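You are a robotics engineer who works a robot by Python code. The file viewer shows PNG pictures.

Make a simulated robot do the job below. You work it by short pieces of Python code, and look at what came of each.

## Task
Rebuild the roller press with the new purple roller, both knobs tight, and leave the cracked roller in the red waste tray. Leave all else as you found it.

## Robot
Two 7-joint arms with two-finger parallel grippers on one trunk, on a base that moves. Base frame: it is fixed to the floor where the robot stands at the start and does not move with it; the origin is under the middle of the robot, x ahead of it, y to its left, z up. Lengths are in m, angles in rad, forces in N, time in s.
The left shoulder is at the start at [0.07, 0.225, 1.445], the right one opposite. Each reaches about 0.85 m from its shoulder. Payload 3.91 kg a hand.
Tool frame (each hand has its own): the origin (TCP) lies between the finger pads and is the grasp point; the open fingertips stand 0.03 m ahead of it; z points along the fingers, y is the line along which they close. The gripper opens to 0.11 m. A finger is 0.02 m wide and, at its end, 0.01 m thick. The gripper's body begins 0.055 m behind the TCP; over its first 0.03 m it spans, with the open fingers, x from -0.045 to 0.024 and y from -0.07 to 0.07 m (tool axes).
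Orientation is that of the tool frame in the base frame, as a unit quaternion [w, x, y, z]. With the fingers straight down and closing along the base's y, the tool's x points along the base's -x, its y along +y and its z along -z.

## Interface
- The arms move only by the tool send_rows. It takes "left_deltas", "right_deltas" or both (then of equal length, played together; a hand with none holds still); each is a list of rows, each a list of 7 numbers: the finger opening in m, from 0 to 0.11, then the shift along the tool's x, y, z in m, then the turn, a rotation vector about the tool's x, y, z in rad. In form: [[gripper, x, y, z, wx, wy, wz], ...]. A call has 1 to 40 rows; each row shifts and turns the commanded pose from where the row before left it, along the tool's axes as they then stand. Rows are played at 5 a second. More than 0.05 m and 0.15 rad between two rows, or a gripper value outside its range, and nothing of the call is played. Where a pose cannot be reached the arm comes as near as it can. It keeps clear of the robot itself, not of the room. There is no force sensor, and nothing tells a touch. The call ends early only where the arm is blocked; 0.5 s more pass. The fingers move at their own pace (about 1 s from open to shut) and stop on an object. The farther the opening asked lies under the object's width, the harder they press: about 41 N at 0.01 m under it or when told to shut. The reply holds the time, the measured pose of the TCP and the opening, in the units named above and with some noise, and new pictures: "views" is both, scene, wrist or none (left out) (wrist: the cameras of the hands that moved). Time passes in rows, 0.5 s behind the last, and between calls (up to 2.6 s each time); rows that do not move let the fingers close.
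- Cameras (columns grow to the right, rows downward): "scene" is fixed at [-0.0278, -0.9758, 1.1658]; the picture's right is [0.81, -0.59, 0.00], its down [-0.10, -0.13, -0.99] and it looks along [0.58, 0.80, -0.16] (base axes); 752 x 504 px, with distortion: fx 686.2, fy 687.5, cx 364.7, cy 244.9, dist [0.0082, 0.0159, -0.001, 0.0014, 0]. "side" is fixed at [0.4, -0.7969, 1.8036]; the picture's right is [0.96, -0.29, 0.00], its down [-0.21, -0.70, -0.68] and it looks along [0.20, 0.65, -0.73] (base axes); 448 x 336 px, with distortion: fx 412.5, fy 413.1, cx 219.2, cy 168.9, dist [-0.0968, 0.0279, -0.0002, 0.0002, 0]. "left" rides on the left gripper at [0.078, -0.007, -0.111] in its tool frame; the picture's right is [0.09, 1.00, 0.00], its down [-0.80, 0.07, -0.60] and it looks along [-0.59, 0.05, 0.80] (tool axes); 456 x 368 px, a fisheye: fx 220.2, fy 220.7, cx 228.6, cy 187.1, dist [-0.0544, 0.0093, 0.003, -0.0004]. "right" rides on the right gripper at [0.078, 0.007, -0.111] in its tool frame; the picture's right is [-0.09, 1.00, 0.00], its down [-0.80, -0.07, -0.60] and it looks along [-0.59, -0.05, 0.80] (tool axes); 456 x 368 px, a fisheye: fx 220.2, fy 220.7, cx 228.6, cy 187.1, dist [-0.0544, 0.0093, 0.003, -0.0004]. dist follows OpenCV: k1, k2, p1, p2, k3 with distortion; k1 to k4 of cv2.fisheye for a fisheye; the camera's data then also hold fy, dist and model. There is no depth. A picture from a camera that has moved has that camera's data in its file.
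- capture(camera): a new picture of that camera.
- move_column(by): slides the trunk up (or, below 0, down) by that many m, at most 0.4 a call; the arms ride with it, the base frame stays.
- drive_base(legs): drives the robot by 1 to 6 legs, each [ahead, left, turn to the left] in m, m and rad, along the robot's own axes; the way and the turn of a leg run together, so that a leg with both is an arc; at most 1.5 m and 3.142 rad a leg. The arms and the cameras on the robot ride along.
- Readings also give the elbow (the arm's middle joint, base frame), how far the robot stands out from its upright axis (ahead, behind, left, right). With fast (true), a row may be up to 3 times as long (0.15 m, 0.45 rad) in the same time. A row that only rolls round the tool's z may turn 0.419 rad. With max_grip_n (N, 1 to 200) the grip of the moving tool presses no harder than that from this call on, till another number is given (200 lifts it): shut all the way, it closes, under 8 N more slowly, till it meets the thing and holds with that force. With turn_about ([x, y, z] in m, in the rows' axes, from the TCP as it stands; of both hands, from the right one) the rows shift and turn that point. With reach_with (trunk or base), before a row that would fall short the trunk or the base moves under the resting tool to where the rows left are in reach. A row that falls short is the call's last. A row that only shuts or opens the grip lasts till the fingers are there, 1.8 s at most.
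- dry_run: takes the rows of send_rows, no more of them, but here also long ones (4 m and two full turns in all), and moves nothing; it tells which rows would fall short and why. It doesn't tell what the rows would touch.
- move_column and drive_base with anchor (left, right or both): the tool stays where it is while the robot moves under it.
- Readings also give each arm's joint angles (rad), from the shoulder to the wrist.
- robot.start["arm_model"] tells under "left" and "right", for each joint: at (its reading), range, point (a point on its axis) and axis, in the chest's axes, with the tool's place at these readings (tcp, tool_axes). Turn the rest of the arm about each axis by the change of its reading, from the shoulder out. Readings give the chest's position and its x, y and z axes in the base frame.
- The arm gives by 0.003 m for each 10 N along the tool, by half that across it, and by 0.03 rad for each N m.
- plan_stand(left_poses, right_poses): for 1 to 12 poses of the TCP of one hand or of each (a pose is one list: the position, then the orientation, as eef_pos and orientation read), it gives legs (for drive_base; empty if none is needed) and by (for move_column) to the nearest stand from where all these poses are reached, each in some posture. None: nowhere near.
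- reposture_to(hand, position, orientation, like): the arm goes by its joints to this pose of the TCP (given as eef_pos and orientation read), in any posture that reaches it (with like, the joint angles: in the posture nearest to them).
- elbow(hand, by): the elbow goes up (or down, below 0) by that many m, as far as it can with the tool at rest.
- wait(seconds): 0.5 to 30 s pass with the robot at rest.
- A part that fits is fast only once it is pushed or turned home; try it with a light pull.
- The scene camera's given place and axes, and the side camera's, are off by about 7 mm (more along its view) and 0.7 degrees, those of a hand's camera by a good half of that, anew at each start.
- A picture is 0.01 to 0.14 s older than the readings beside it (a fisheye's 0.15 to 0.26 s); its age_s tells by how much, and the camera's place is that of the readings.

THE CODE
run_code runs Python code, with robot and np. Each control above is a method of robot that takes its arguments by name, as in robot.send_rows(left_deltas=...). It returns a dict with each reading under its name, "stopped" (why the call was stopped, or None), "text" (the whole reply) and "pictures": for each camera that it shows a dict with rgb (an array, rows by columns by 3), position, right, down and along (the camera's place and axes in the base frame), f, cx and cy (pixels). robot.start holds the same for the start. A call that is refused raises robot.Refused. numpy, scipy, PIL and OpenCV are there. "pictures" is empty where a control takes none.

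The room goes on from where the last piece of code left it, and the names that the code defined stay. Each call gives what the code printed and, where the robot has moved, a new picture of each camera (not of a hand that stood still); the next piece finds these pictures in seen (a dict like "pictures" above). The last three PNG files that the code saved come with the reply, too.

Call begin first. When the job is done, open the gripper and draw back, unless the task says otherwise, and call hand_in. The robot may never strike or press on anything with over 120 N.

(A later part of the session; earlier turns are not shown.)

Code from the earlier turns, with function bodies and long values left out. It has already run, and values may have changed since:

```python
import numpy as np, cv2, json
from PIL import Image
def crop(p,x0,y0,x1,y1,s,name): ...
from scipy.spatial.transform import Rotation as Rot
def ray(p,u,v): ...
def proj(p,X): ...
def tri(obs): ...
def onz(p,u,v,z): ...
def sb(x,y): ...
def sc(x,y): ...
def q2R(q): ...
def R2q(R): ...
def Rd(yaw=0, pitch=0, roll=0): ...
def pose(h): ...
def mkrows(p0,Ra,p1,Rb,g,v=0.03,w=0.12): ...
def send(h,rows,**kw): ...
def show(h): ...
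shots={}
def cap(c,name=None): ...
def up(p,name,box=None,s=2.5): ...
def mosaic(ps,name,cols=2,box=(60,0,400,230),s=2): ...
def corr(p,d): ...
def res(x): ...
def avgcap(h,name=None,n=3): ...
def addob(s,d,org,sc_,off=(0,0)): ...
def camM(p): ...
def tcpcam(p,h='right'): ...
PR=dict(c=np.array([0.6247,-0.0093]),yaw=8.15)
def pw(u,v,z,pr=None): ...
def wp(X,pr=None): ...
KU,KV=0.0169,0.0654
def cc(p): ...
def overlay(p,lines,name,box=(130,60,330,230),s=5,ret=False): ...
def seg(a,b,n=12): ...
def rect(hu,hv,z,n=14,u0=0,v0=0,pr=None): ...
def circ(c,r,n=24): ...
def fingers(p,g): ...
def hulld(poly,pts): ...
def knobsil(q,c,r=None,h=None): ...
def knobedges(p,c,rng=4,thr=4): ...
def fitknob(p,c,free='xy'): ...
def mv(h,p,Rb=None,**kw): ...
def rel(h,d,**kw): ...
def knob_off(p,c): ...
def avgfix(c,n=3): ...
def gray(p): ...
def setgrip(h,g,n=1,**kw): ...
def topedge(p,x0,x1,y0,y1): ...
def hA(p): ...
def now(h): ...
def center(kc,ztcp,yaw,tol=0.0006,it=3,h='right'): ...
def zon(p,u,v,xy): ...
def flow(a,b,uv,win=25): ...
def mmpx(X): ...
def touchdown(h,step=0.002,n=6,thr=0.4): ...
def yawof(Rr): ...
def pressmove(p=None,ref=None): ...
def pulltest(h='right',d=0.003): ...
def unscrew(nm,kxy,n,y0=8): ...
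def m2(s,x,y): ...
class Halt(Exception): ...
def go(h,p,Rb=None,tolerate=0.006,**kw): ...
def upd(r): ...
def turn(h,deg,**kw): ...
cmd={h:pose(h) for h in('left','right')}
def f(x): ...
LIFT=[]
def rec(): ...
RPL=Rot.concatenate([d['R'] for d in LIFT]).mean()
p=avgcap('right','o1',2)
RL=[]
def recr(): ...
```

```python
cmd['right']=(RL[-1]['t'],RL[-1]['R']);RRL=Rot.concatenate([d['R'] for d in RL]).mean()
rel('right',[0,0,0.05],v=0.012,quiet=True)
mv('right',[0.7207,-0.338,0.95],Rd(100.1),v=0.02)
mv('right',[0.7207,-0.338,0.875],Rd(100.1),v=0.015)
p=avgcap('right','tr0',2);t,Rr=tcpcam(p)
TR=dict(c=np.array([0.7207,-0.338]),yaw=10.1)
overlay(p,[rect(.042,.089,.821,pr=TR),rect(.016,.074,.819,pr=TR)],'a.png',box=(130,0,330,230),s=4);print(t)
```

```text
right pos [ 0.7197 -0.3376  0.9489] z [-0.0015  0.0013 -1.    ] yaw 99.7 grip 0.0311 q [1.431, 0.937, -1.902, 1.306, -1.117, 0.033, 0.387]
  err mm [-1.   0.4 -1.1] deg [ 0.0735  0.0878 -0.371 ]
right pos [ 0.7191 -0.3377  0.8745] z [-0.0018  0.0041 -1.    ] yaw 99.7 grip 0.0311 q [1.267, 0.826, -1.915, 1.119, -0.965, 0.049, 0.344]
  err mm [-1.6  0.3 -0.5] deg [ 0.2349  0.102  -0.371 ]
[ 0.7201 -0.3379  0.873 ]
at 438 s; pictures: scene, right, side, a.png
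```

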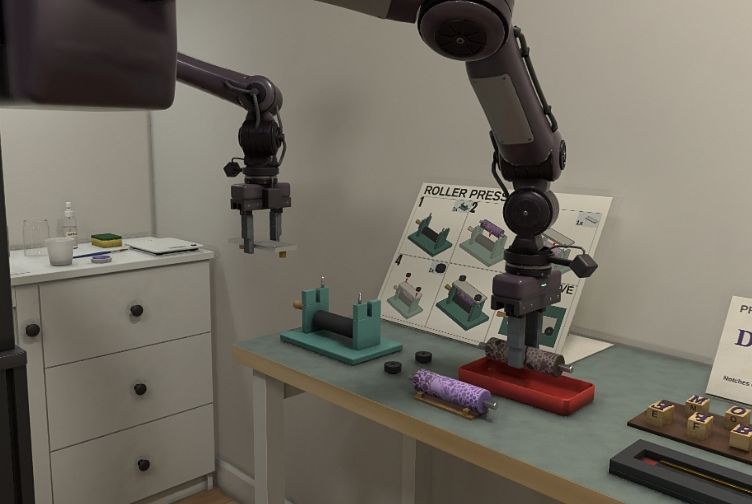

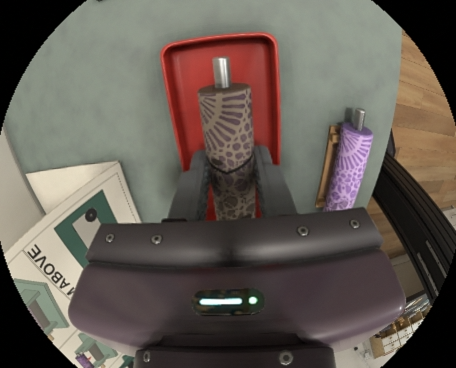

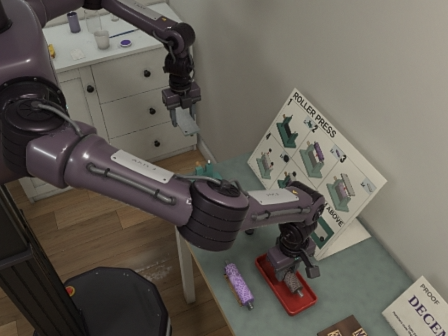

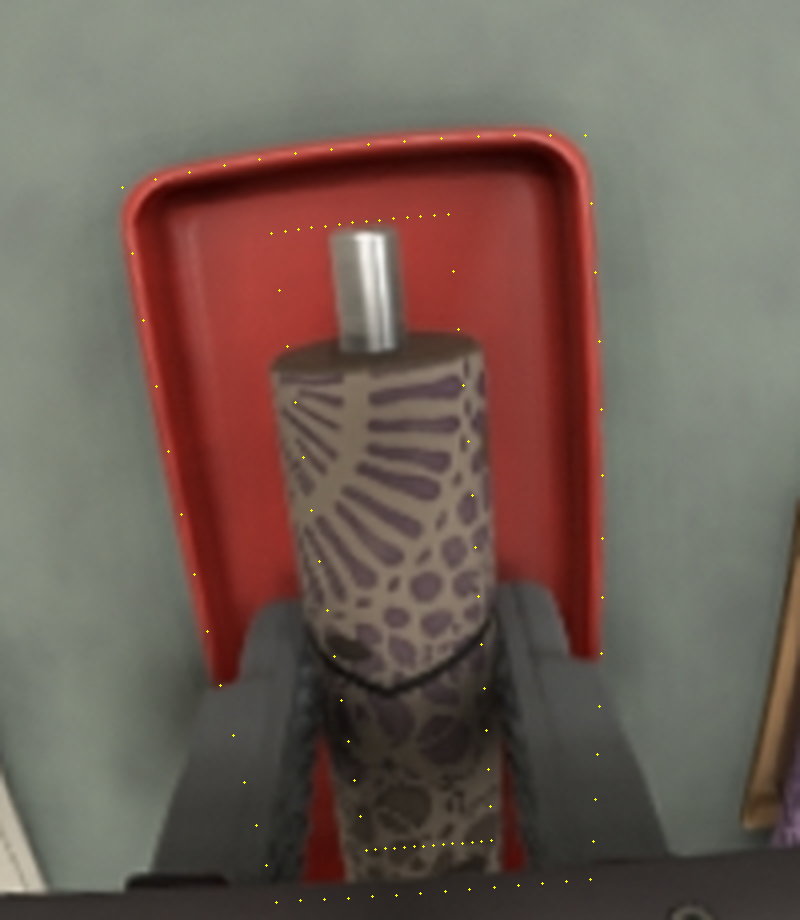

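```python
mv('right',[0.7215,-0.338,0.845],Rd(100.3),v=0.008)
ok=touchdown('right',n=6,thr=0.5);print(ok)
if ok:
    turn('right',0,dz=0.0007);setgrip('right',0.043);upd(robot.wait(seconds=1))
    p=avgcap('right','tr1',1)
    cmd['right']=pose('right');rel('right',[0,0,0.03],v=0.008,quiet=True);rel('right',[0,0,0.06],v=0.02)
    p2=avgcap('right','tr2',1);mosaic([p,p2],'a.png',box=(130,0,330,230),s=3)
```

```text
right pos [ 0.72   -0.3396  0.8455] z [-0.0046  0.0038 -1.    ] yaw 100.3 grip 0.0311 q [1.208, 0.754, -1.946, 1.005, -0.897, 0.087, 0.323]
  err mm [-1.5 -1.6  0.5] deg [0.2202 0.2638 0.0009]
  sank 1.65 side -0.26 [ 0.7191 -0.3377  0.8425]
  sank 1.78 side -0.38 [ 0.7213 -0.3371  0.8395]
  sank 0.34 side -0.52 [ 0.7214 -0.3372  0.8391]
True
right pos [ 0.7191 -0.3382  0.9287] z [-0.0015  0.0013 -1.    ] yaw 100.3 grip 0.0429 q [1.37, 0.911, -1.885, 1.255, -1.08, 0.026, 0.358]
  err mm [-0.9  0.  -0.6] deg [0. 0. 0.]
at 448 s; pictures: scene, right, side, a.png
```

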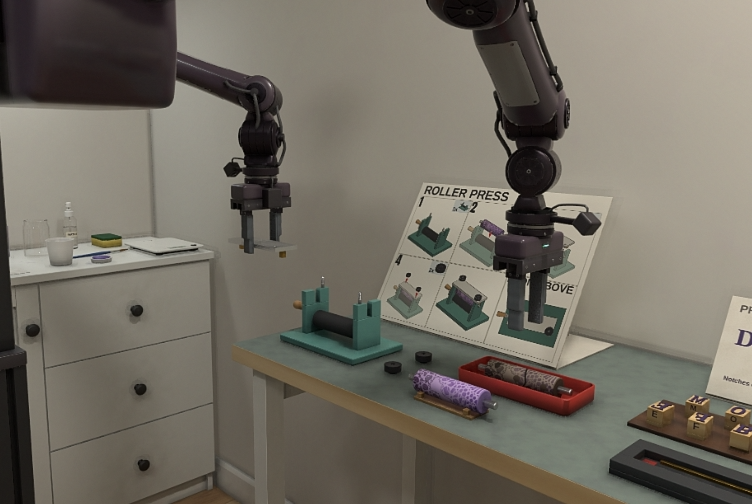

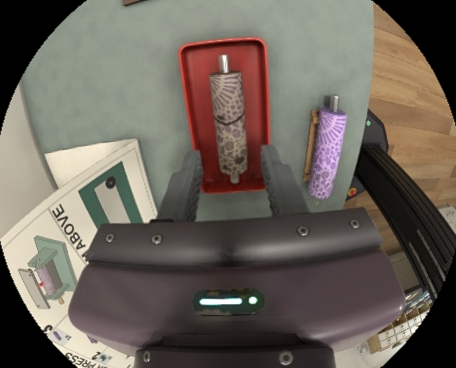

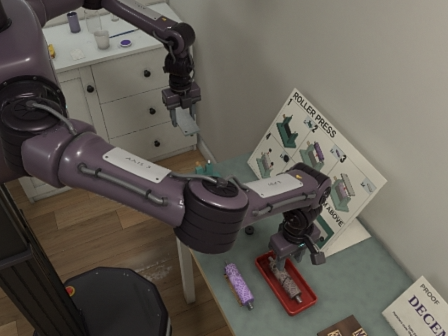

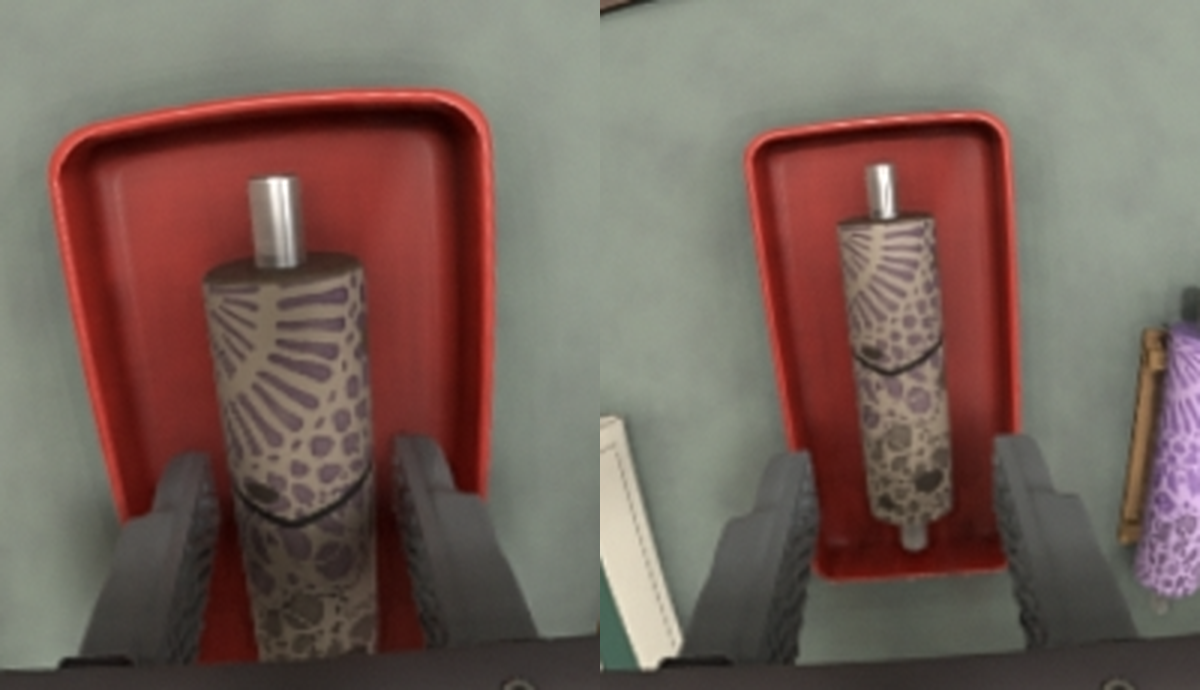

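```python
NR=dict(c=np.array([0.6004,-0.3162]),yaw=7.7)
mv('right',pw(0,0,0.912,NR),Rd(97.7),g=0.055,v=0.02)
p=avgcap('right','n0',2)
def rollerlines(pr,z,R_=0.016,hl=0.056):
    t=np.linspace(0,np.pi,13)
    return [seg(pw(-R_,-hl,z,pr),pw(-R_,hl,z,pr)),seg(pw(R_,-hl,z,pr),pw(R_,hl,z,pr)),pw(R_*np.cos(t),-hl,z+R_*np.sin(t),pr),pw(R_*np.cos(t),hl,z+R_*np.sin(t),pr),pw(.0045*np.cos(t[::3]),-.074,z+.0045*np.sin(t[::3]),pr),pw(.0045*np.cos(t[::3]),.074,z+.0045*np.sin(t[::3]),pr)]
Image.fromarray(np.hstack([overlay(shots['o0'],rollerlines(PR,.871),None,box=(180,35,290,215),s=6,ret=True),overlay(p,rollerlines(NR,.822),None,box=(180,35,290,215),s=6,ret=True)])).save('a.png')
Image.fromarray(np.vstack([overlay(shots['s2'],rollerlines(NR,.822),None,box=(140,50,340,130),s=6,ret=True),overlay(shots['tr2'],rollerlines(NR,.822),None,box=(240,85,440,215),s=6,ret=True)])).save('b.png')
print(tcpcam(p)[0],yawof(tcpcam(p)[1]))
```

```text
right pos [ 0.6004 -0.3166  0.9111] z [-0.0028 -0.0002 -1.    ] yaw 97.7 grip 0.0549 q [1.321, 1.147, -1.93, 1.747, -1.002, -0.201, 0.595]
  err mm [ 0.  -0.4 -0.9] deg [-0.0109  0.1617  0.0036]
[ 0.6004 -0.3162  0.9115] 97.74923012498888
at 451 s; pictures: scene, right, side, a.png, b.png
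```

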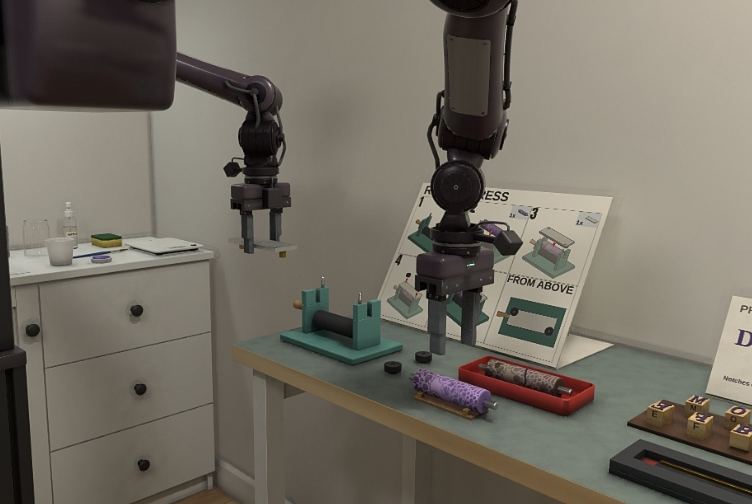

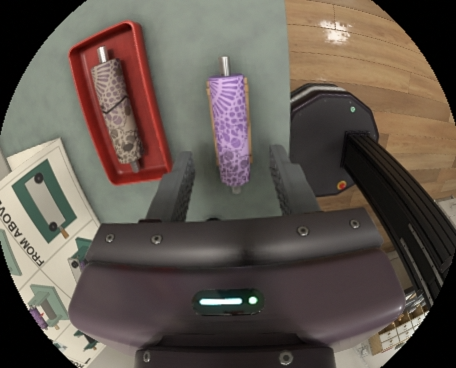

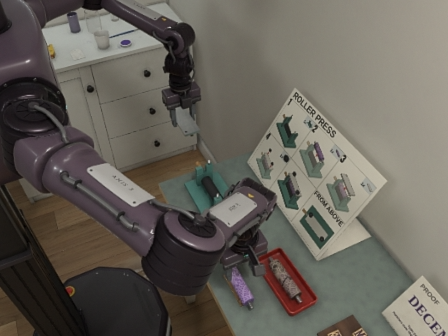

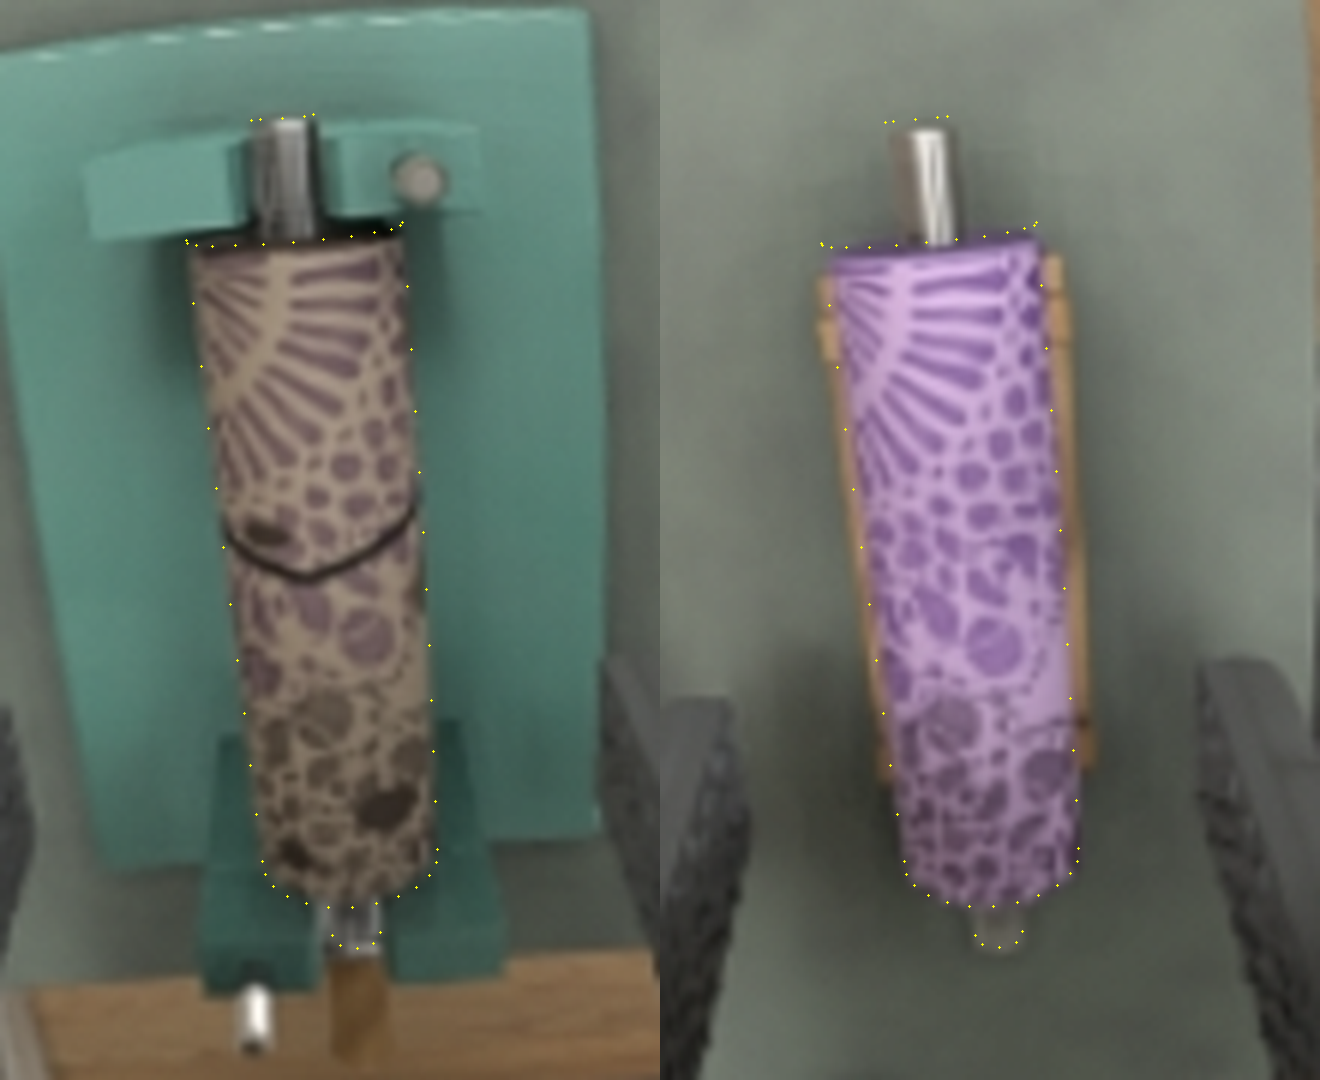

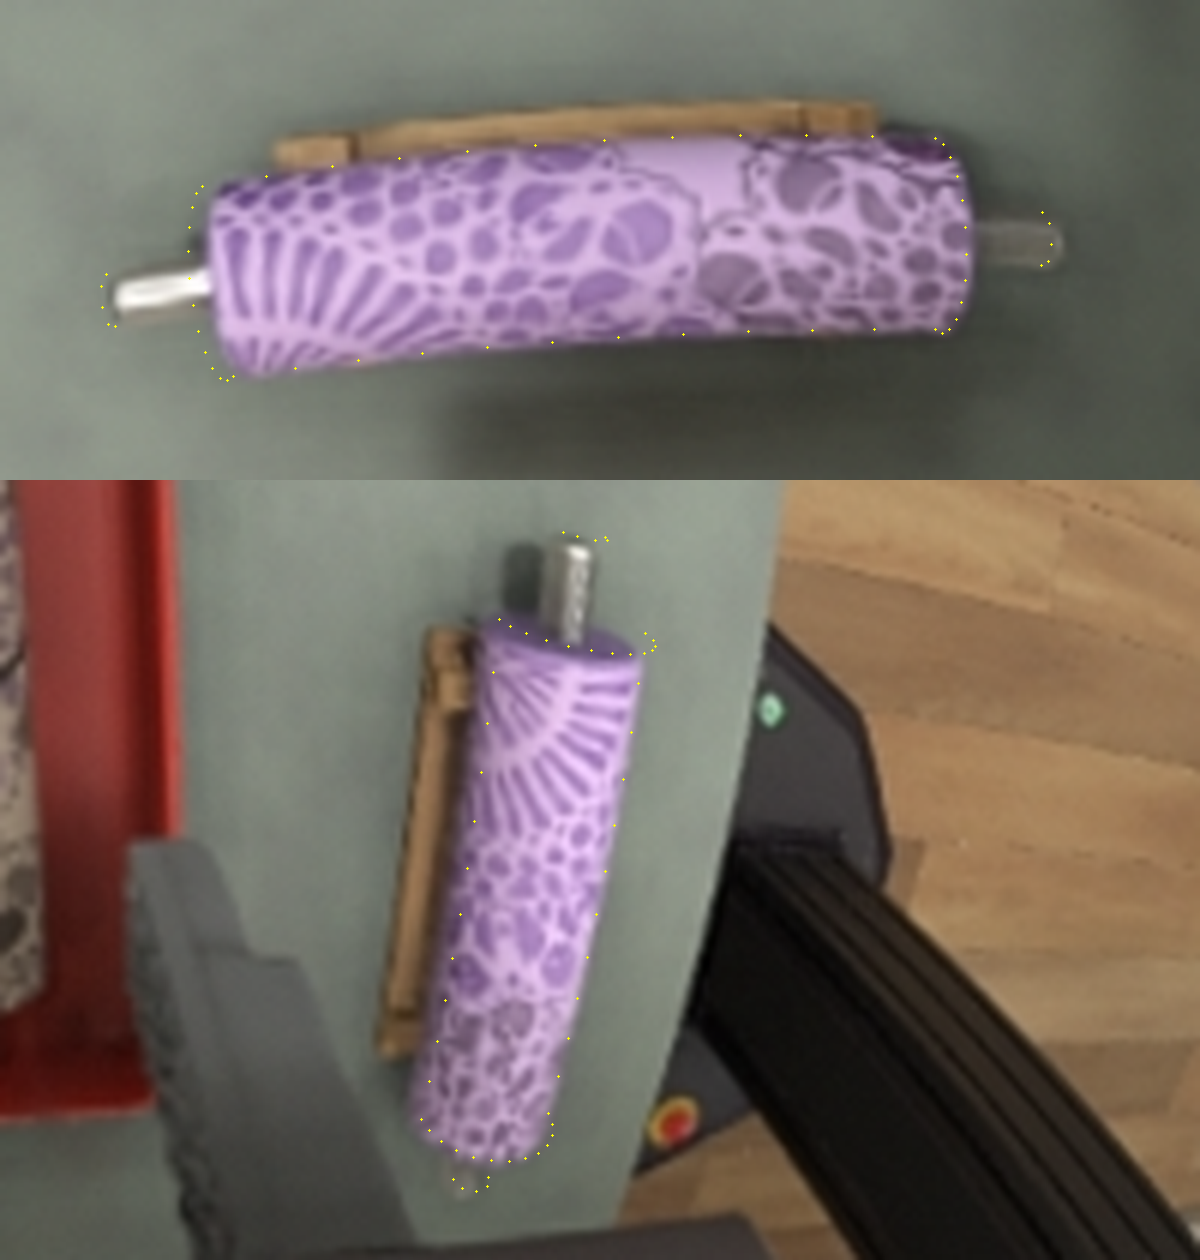

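```python
mv('right',pw(-0.0003,0.0008,0.87,NR),Rd(97.8),v=0.012,quiet=True)
cmd['right']=now('right')[1:]
mv('right',pw(-0.0003,0.0008,0.8415,NR),Rd(97.8),v=0.008)
p=avgcap('right','n1',2)
mosaic([RL[-1]['right'],p],'a.png',box=(180,40,290,225),s=6)
s1=cap('scene');up(s1,'b.png',(390,330,520,430),7)
```

```text
right pos [ 0.6002 -0.3152  0.8419] z [-0.0028 -0.0002 -1.    ] yaw 97.7 grip 0.0549 q [1.169, 1.012, -1.969, 1.548, -0.822, -0.194, 0.538]
  err mm [0.2045 0.2474 0.4   ] deg [-0.011   0.1617 -0.0964]
at 454 s; pictures: scene, right, side, a.png, b.png
```

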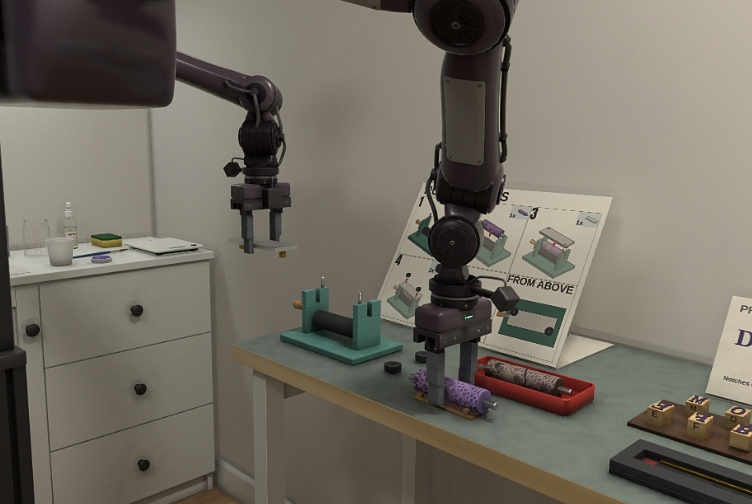

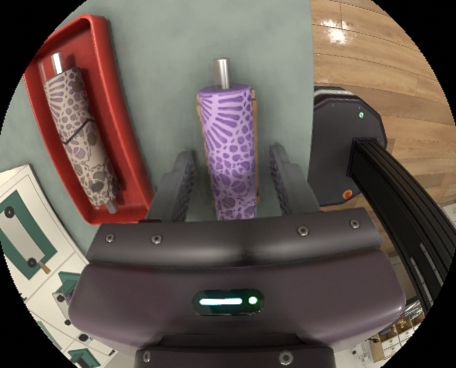

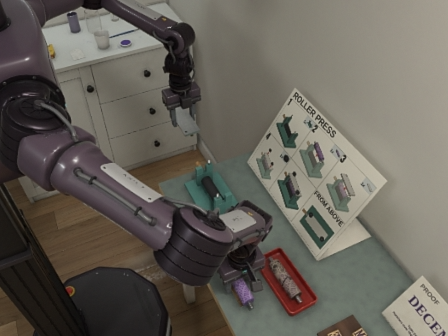

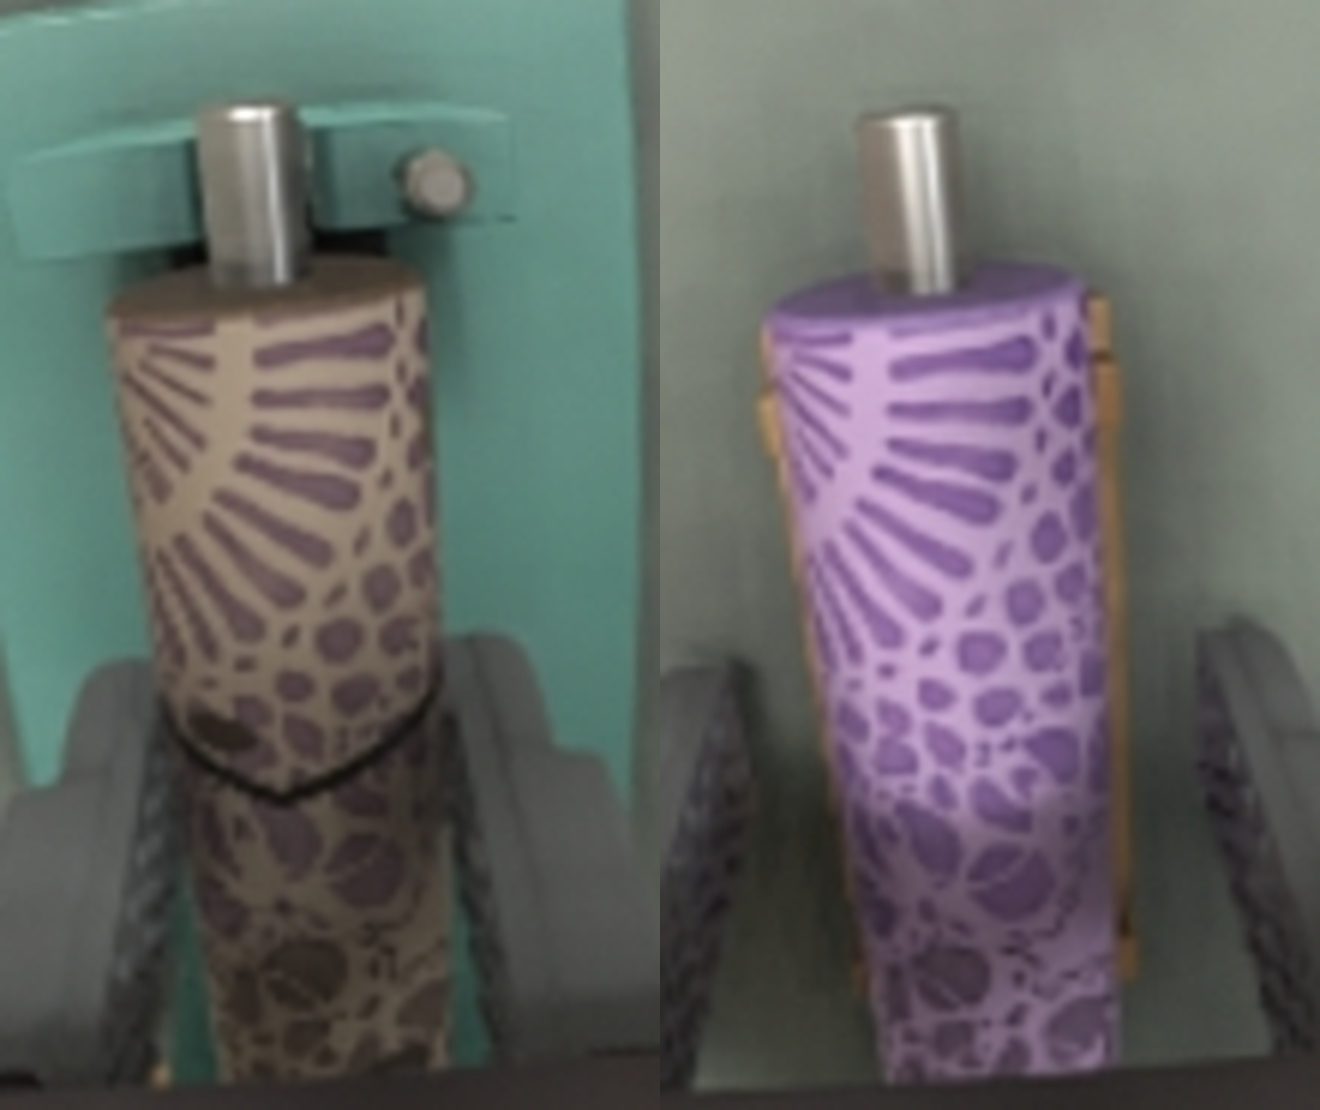

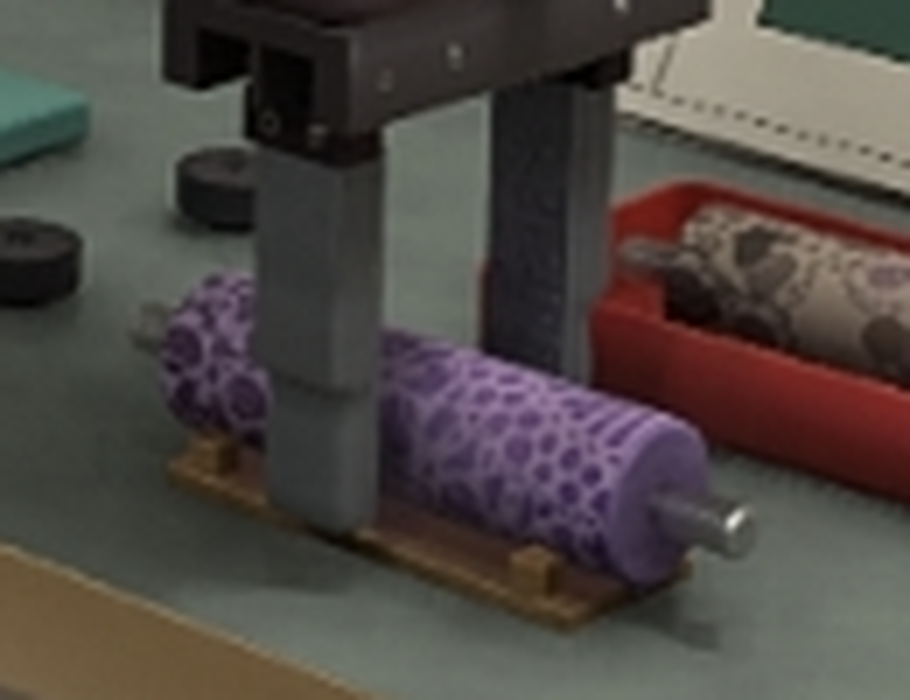

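```python
turn('right',0,dz=0.0)
send('right',[[0.055,-0.0007,0,0,0,0,0]])
setgrip('right',0.042);setgrip('right',0.0,max_grip_n=35);show('right')
cmd['right']=pose('right')
rel('right',[0,0,0.02],v=0.006,quiet=True);rel('right',[0,0,0.06],v=0.02)
p=avgcap('right','n2',2)
mosaic([RL[-1]['right'],p],'a.png',box=(180,40,290,225),s=6)
```

```text
right pos [ 0.6005 -0.317   0.8416] z [ 0.003  -0.0026 -1.    ] yaw 97.7 grip 0.0311 q [1.166, 1.014, -1.967, 1.55, -0.819, -0.199, 0.538]
right pos [ 0.6001 -0.3181  0.921 ] z [ 0.  0. -1.] yaw 97.7 grip 0.0311 q [1.302, 1.164, -1.887, 1.761, -1.028, -0.208, 0.59]
  err mm [-0.4 -1.1 -0.6] deg [ 0.1508  0.1726 -0.    ]
at 461 s; pictures: scene, right, side, a.png
```

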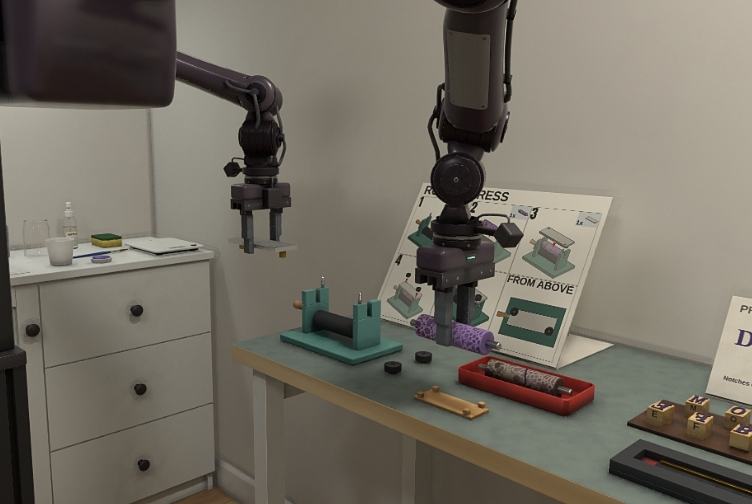

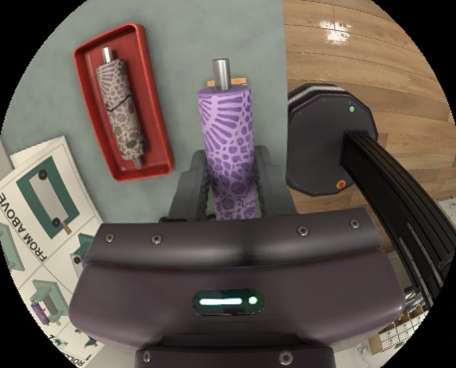

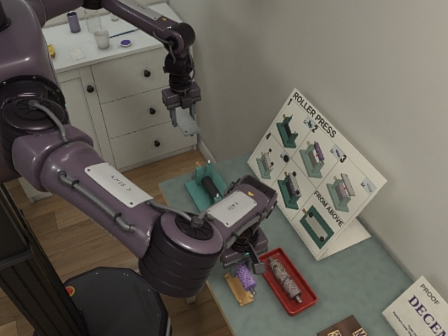

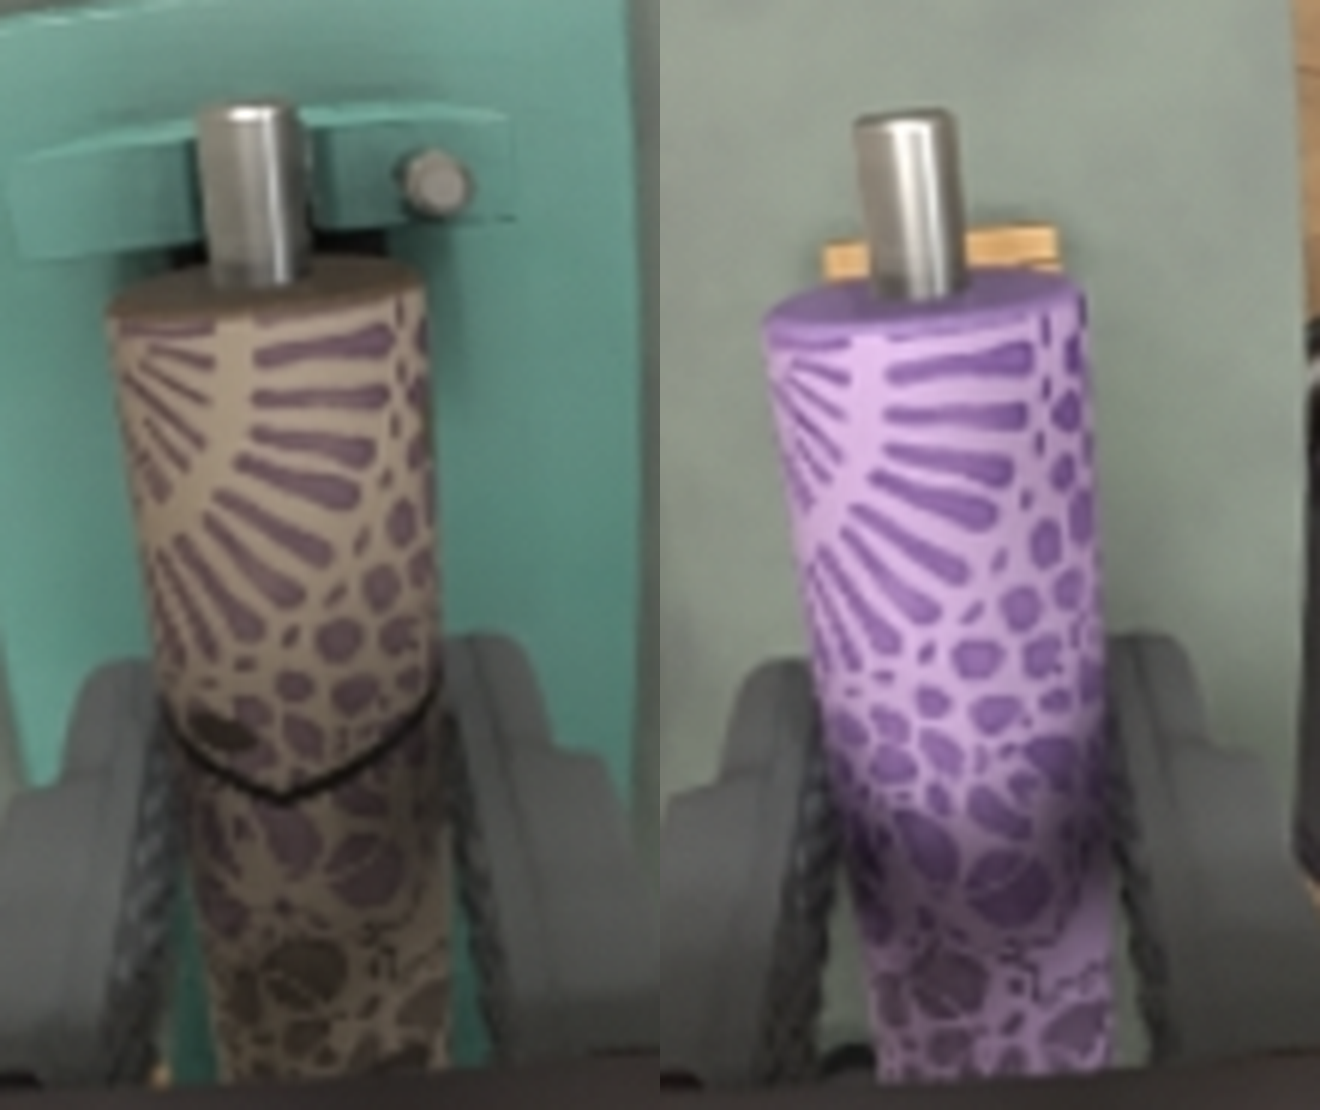

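```python
rel('right',[0,0,0.05],v=0.02,quiet=True)
mv('right',pw(0,-0.001,0.97),Rd(98.2),v=0.02)
mv('right',pw(0,-0.001,0.94),Rd(98.2),v=0.01,quiet=True)
cmd['right']=now('right')[1:]
mv('right',pw(0,-0.001,0.925),Rd(98.2),v=0.006)
p=avgcap('right','n3',2);print(wp(tcpcam(p)[0]),wp(RL[-1]['t']))
mosaic([RL[-1]['right'],p],'a.png',box=(160,25,300,125),s=5)
s1=cap('scene');mosaic([RL[-1]['scene'],s1],'b.png',box=(290,255,390,345),s=7)
```

```text
right pos [ 0.6234 -0.0093  0.9702] z [ 0.0013  0.0015 -1.    ] yaw 98.2 grip 0.0311 q [1.389, 0.302, -1.775, 1.452, -1.29, -0.147, 1.173]
  err mm [-1.4418  0.9899  0.2   ] deg [ 0.0866 -0.075  -0.0115]
right pos [ 0.6248 -0.0116  0.925 ] z [ 0.0026  0.003  -1.    ] yaw 98.1 grip 0.0311 q [1.312, 0.272, -1.817, 1.358, -1.204, -0.182, 1.108]
  err mm [-0.0418 -1.3101  0.    ] deg [ 0.1733 -0.1501 -0.0865]
[-0.0003 -0.0021  0.9247] [0.0003 0.     0.9195]
at 470 s; pictures: scene, right, side, a.png, b.png
```

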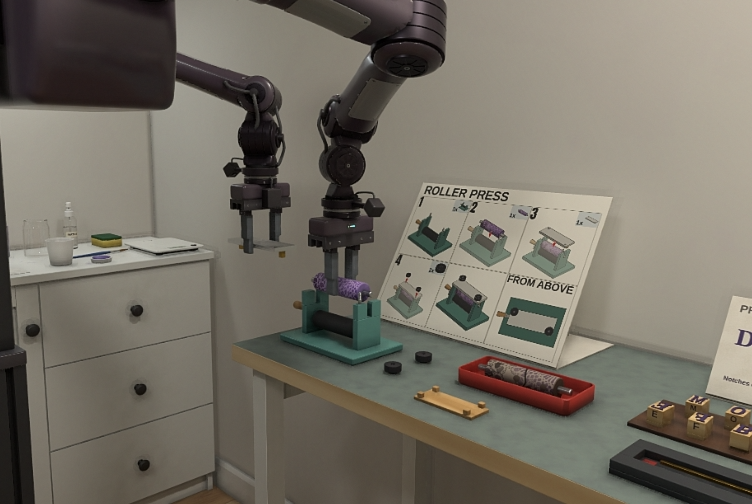

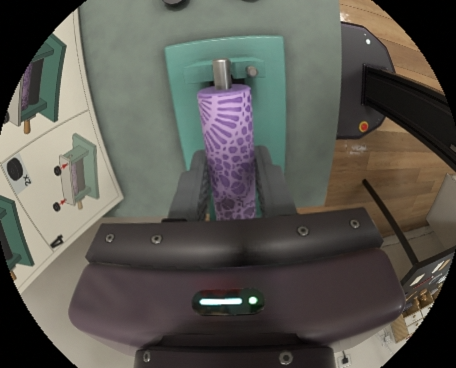

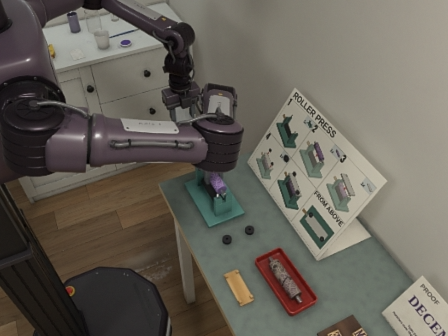

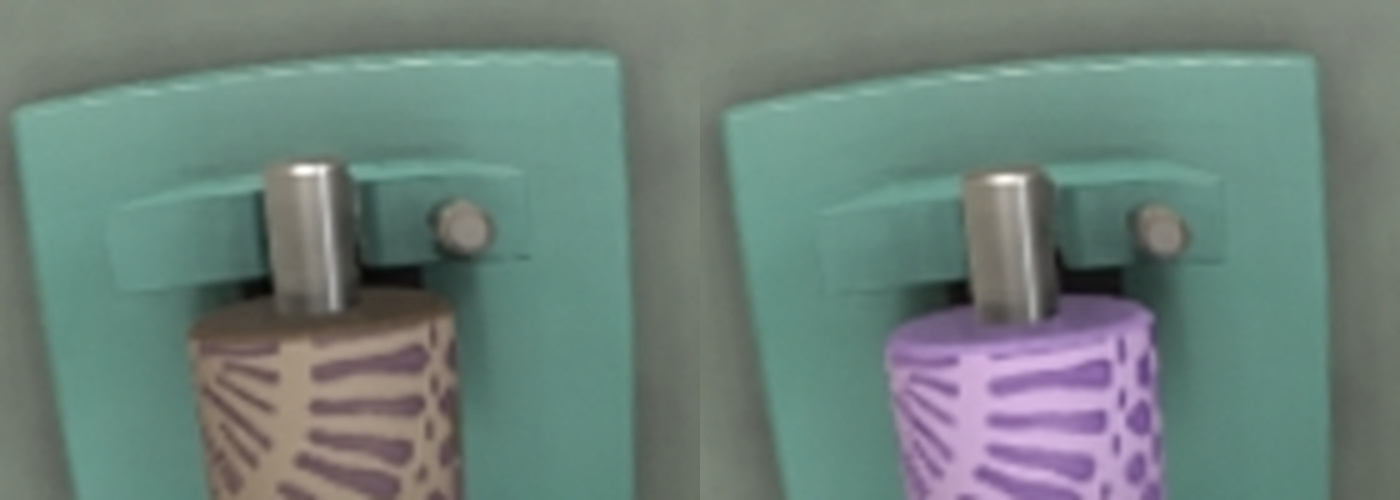

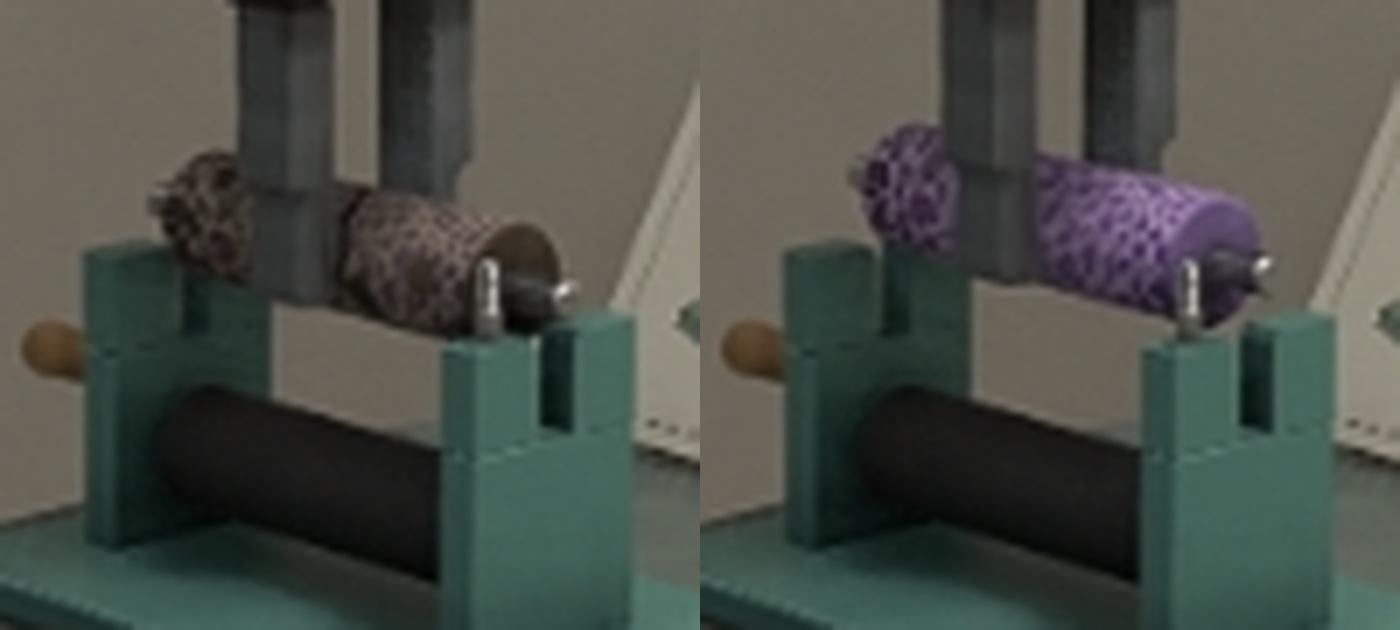

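```python
d=pw(-0.0004,-0.0003,0)-pw(0,0,0)
rel('right',d+[0,0,-0.005],v=0.003)
ok=touchdown('right',step=0.003,n=9,thr=0.5);print(ok,pressmove())
if not ok: ok=touchdown('right',step=0.0015,n=4,thr=0.4);print(ok,pressmove())
p=avgcap('right','n4',2)
mosaic([RL[0]['right'],p],'a.png',box=(160,25,300,125),s=5)
s1=cap('scene');mosaic([RL[0]['scene'],s1],'b.png',box=(290,255,390,345),s=7)
```

```text
right pos [ 0.6239 -0.01    0.9194] z [ 0.0013  0.0015 -1.    ] yaw 98.1 grip 0.0311 q [1.304, 0.267, -1.822, 1.347, -1.196, -0.185, 1.103]
  err mm [-0.5883  0.6436 -0.6   ] deg [ 0.0867 -0.0751 -0.0865]
  sank 4.32 side 0.03 [ 0.6244 -0.0116  0.9173]
  sank 2.67 side -0.05 [ 0.6239 -0.0112  0.9147]
  sank 3.31 side -0.76 [ 0.6241 -0.0106  0.9096]
  sank 3.15 side 0.17 [ 0.6236 -0.0115  0.9078]
  sank 2.42 side 0.21 [ 0.6238 -0.0117  0.9048]
  sank 3.65 side -0.26 [ 0.6237 -0.0102  0.9017]
  sank 2.49 side -0.04 [ 0.6236 -0.0115  0.8988]
  sank 2.89 side 0.33 [ 0.6245 -0.0112  0.8951]
  sank 3.30 side -0.15 [ 0.6248 -0.0114  0.8928]
False [-0.09 -0.14 -0.18 -0.07 -0.17  0.03]
  sank 1.47 side 0.26 [ 0.6245 -0.0104  0.8914]
  sank 1.07 side -0.22 [ 0.6226 -0.0115  0.8895]
  sank 0.13 side -0.02 [ 0.6225 -0.0117  0.8893]
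True [-0.08 -0.14 -0.16 -0.07 -0.15  0.03]
at 484 s; pictures: scene, right, side, a.png, b.png
```

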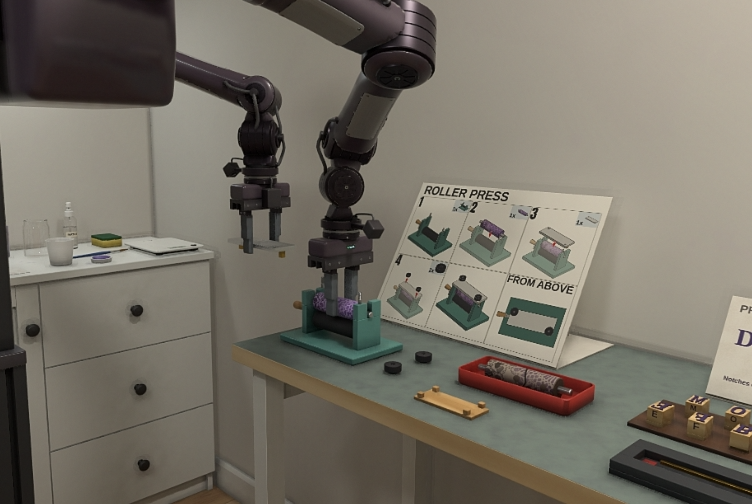

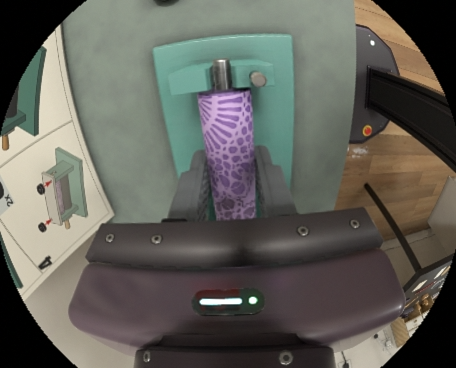

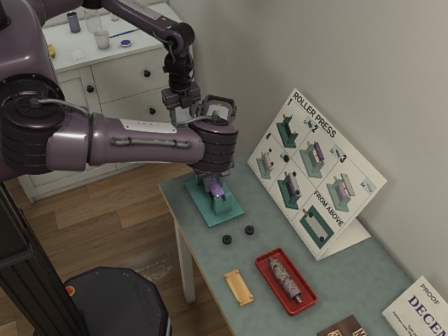

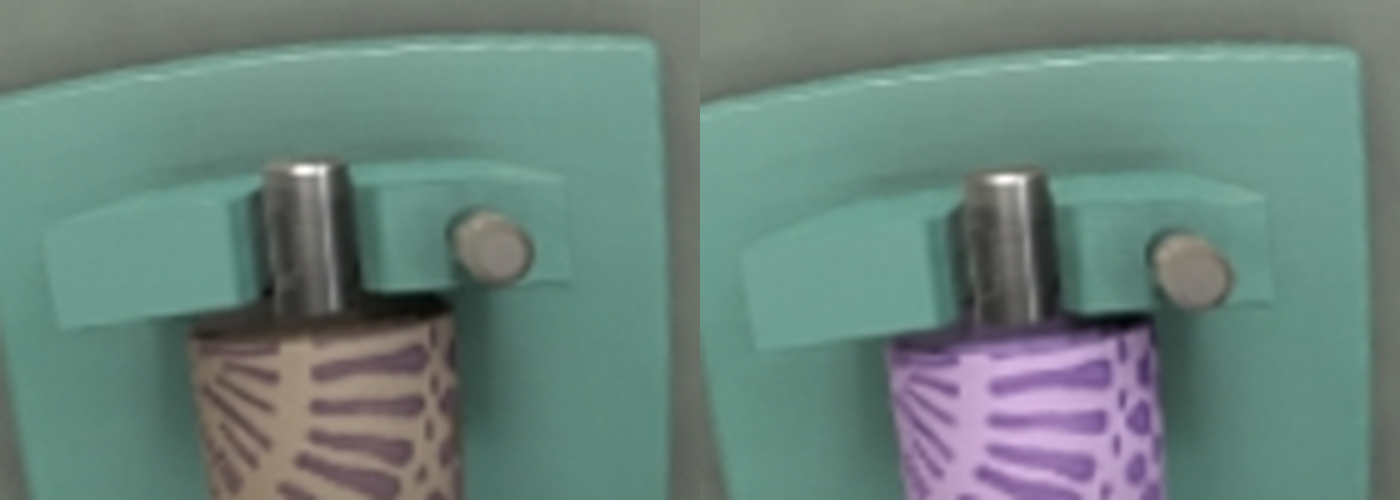

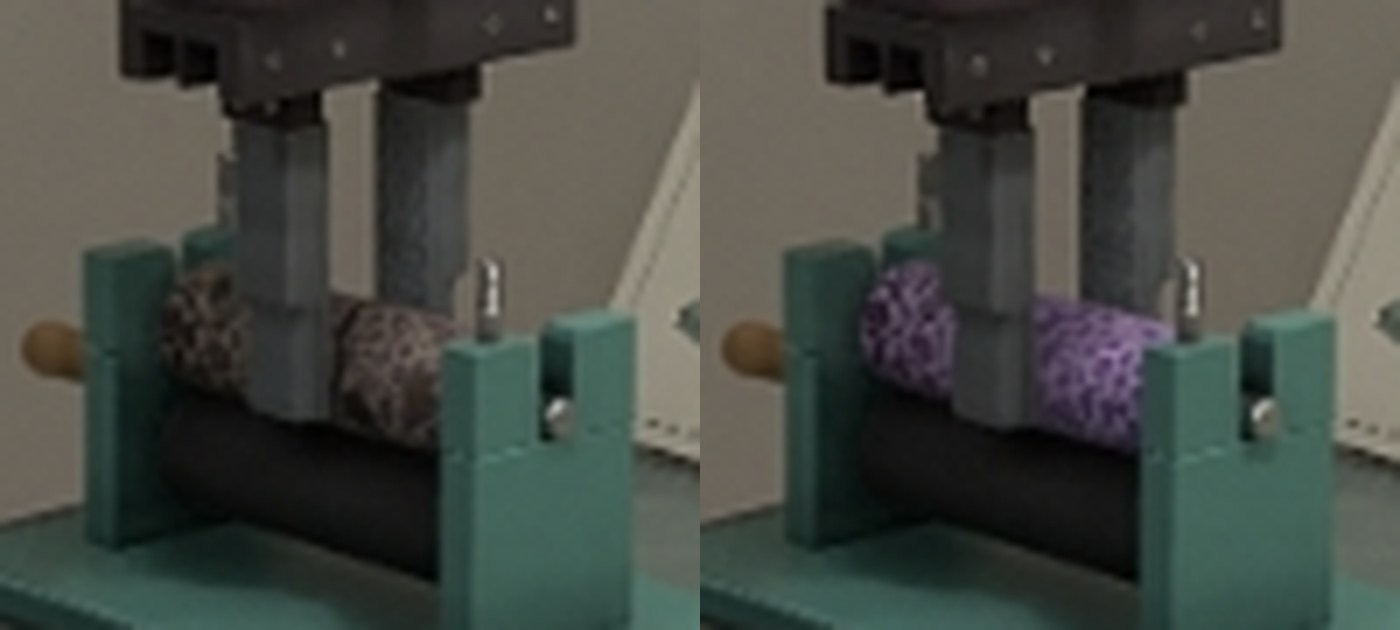

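```python
turn('right',0,dz=0.003)
send('right',[[0.0,-0.0012,0,0,0,0,0]])
turn('right',0,dz=-0.0025)
p=avgcap('right','n5',1)
setgrip('right',0.05)
p1=avgcap('right','n6',1)
cmd['right']=pose('right');rel('right',[0,0,0.03],v=0.008,quiet=True);mv('right',pw(0,0,0.96),Rd(98.15),v=0.015)
p2=avgcap('right','n7',2)
mosaic([RL[0]['right'],p,p1],'a.png',cols=3,box=(180,40,290,125),s=4.5)
mosaic([shots['o0'],p2],'b.png',box=(180,35,290,215),s=6)
```

```text
right pos [ 0.6239 -0.0097  0.9614] z [-0.0011 -0.0043 -1.    ] yaw 98.3 grip 0.0501 q [1.36, 0.29, -1.777, 1.417, -1.278, -0.166, 1.15]
  err mm [-0.8 -0.4  1.4] deg [-0.2483  0.0636  0.1252]
at 491 s; pictures: scene, right, side, a.png, b.png
```

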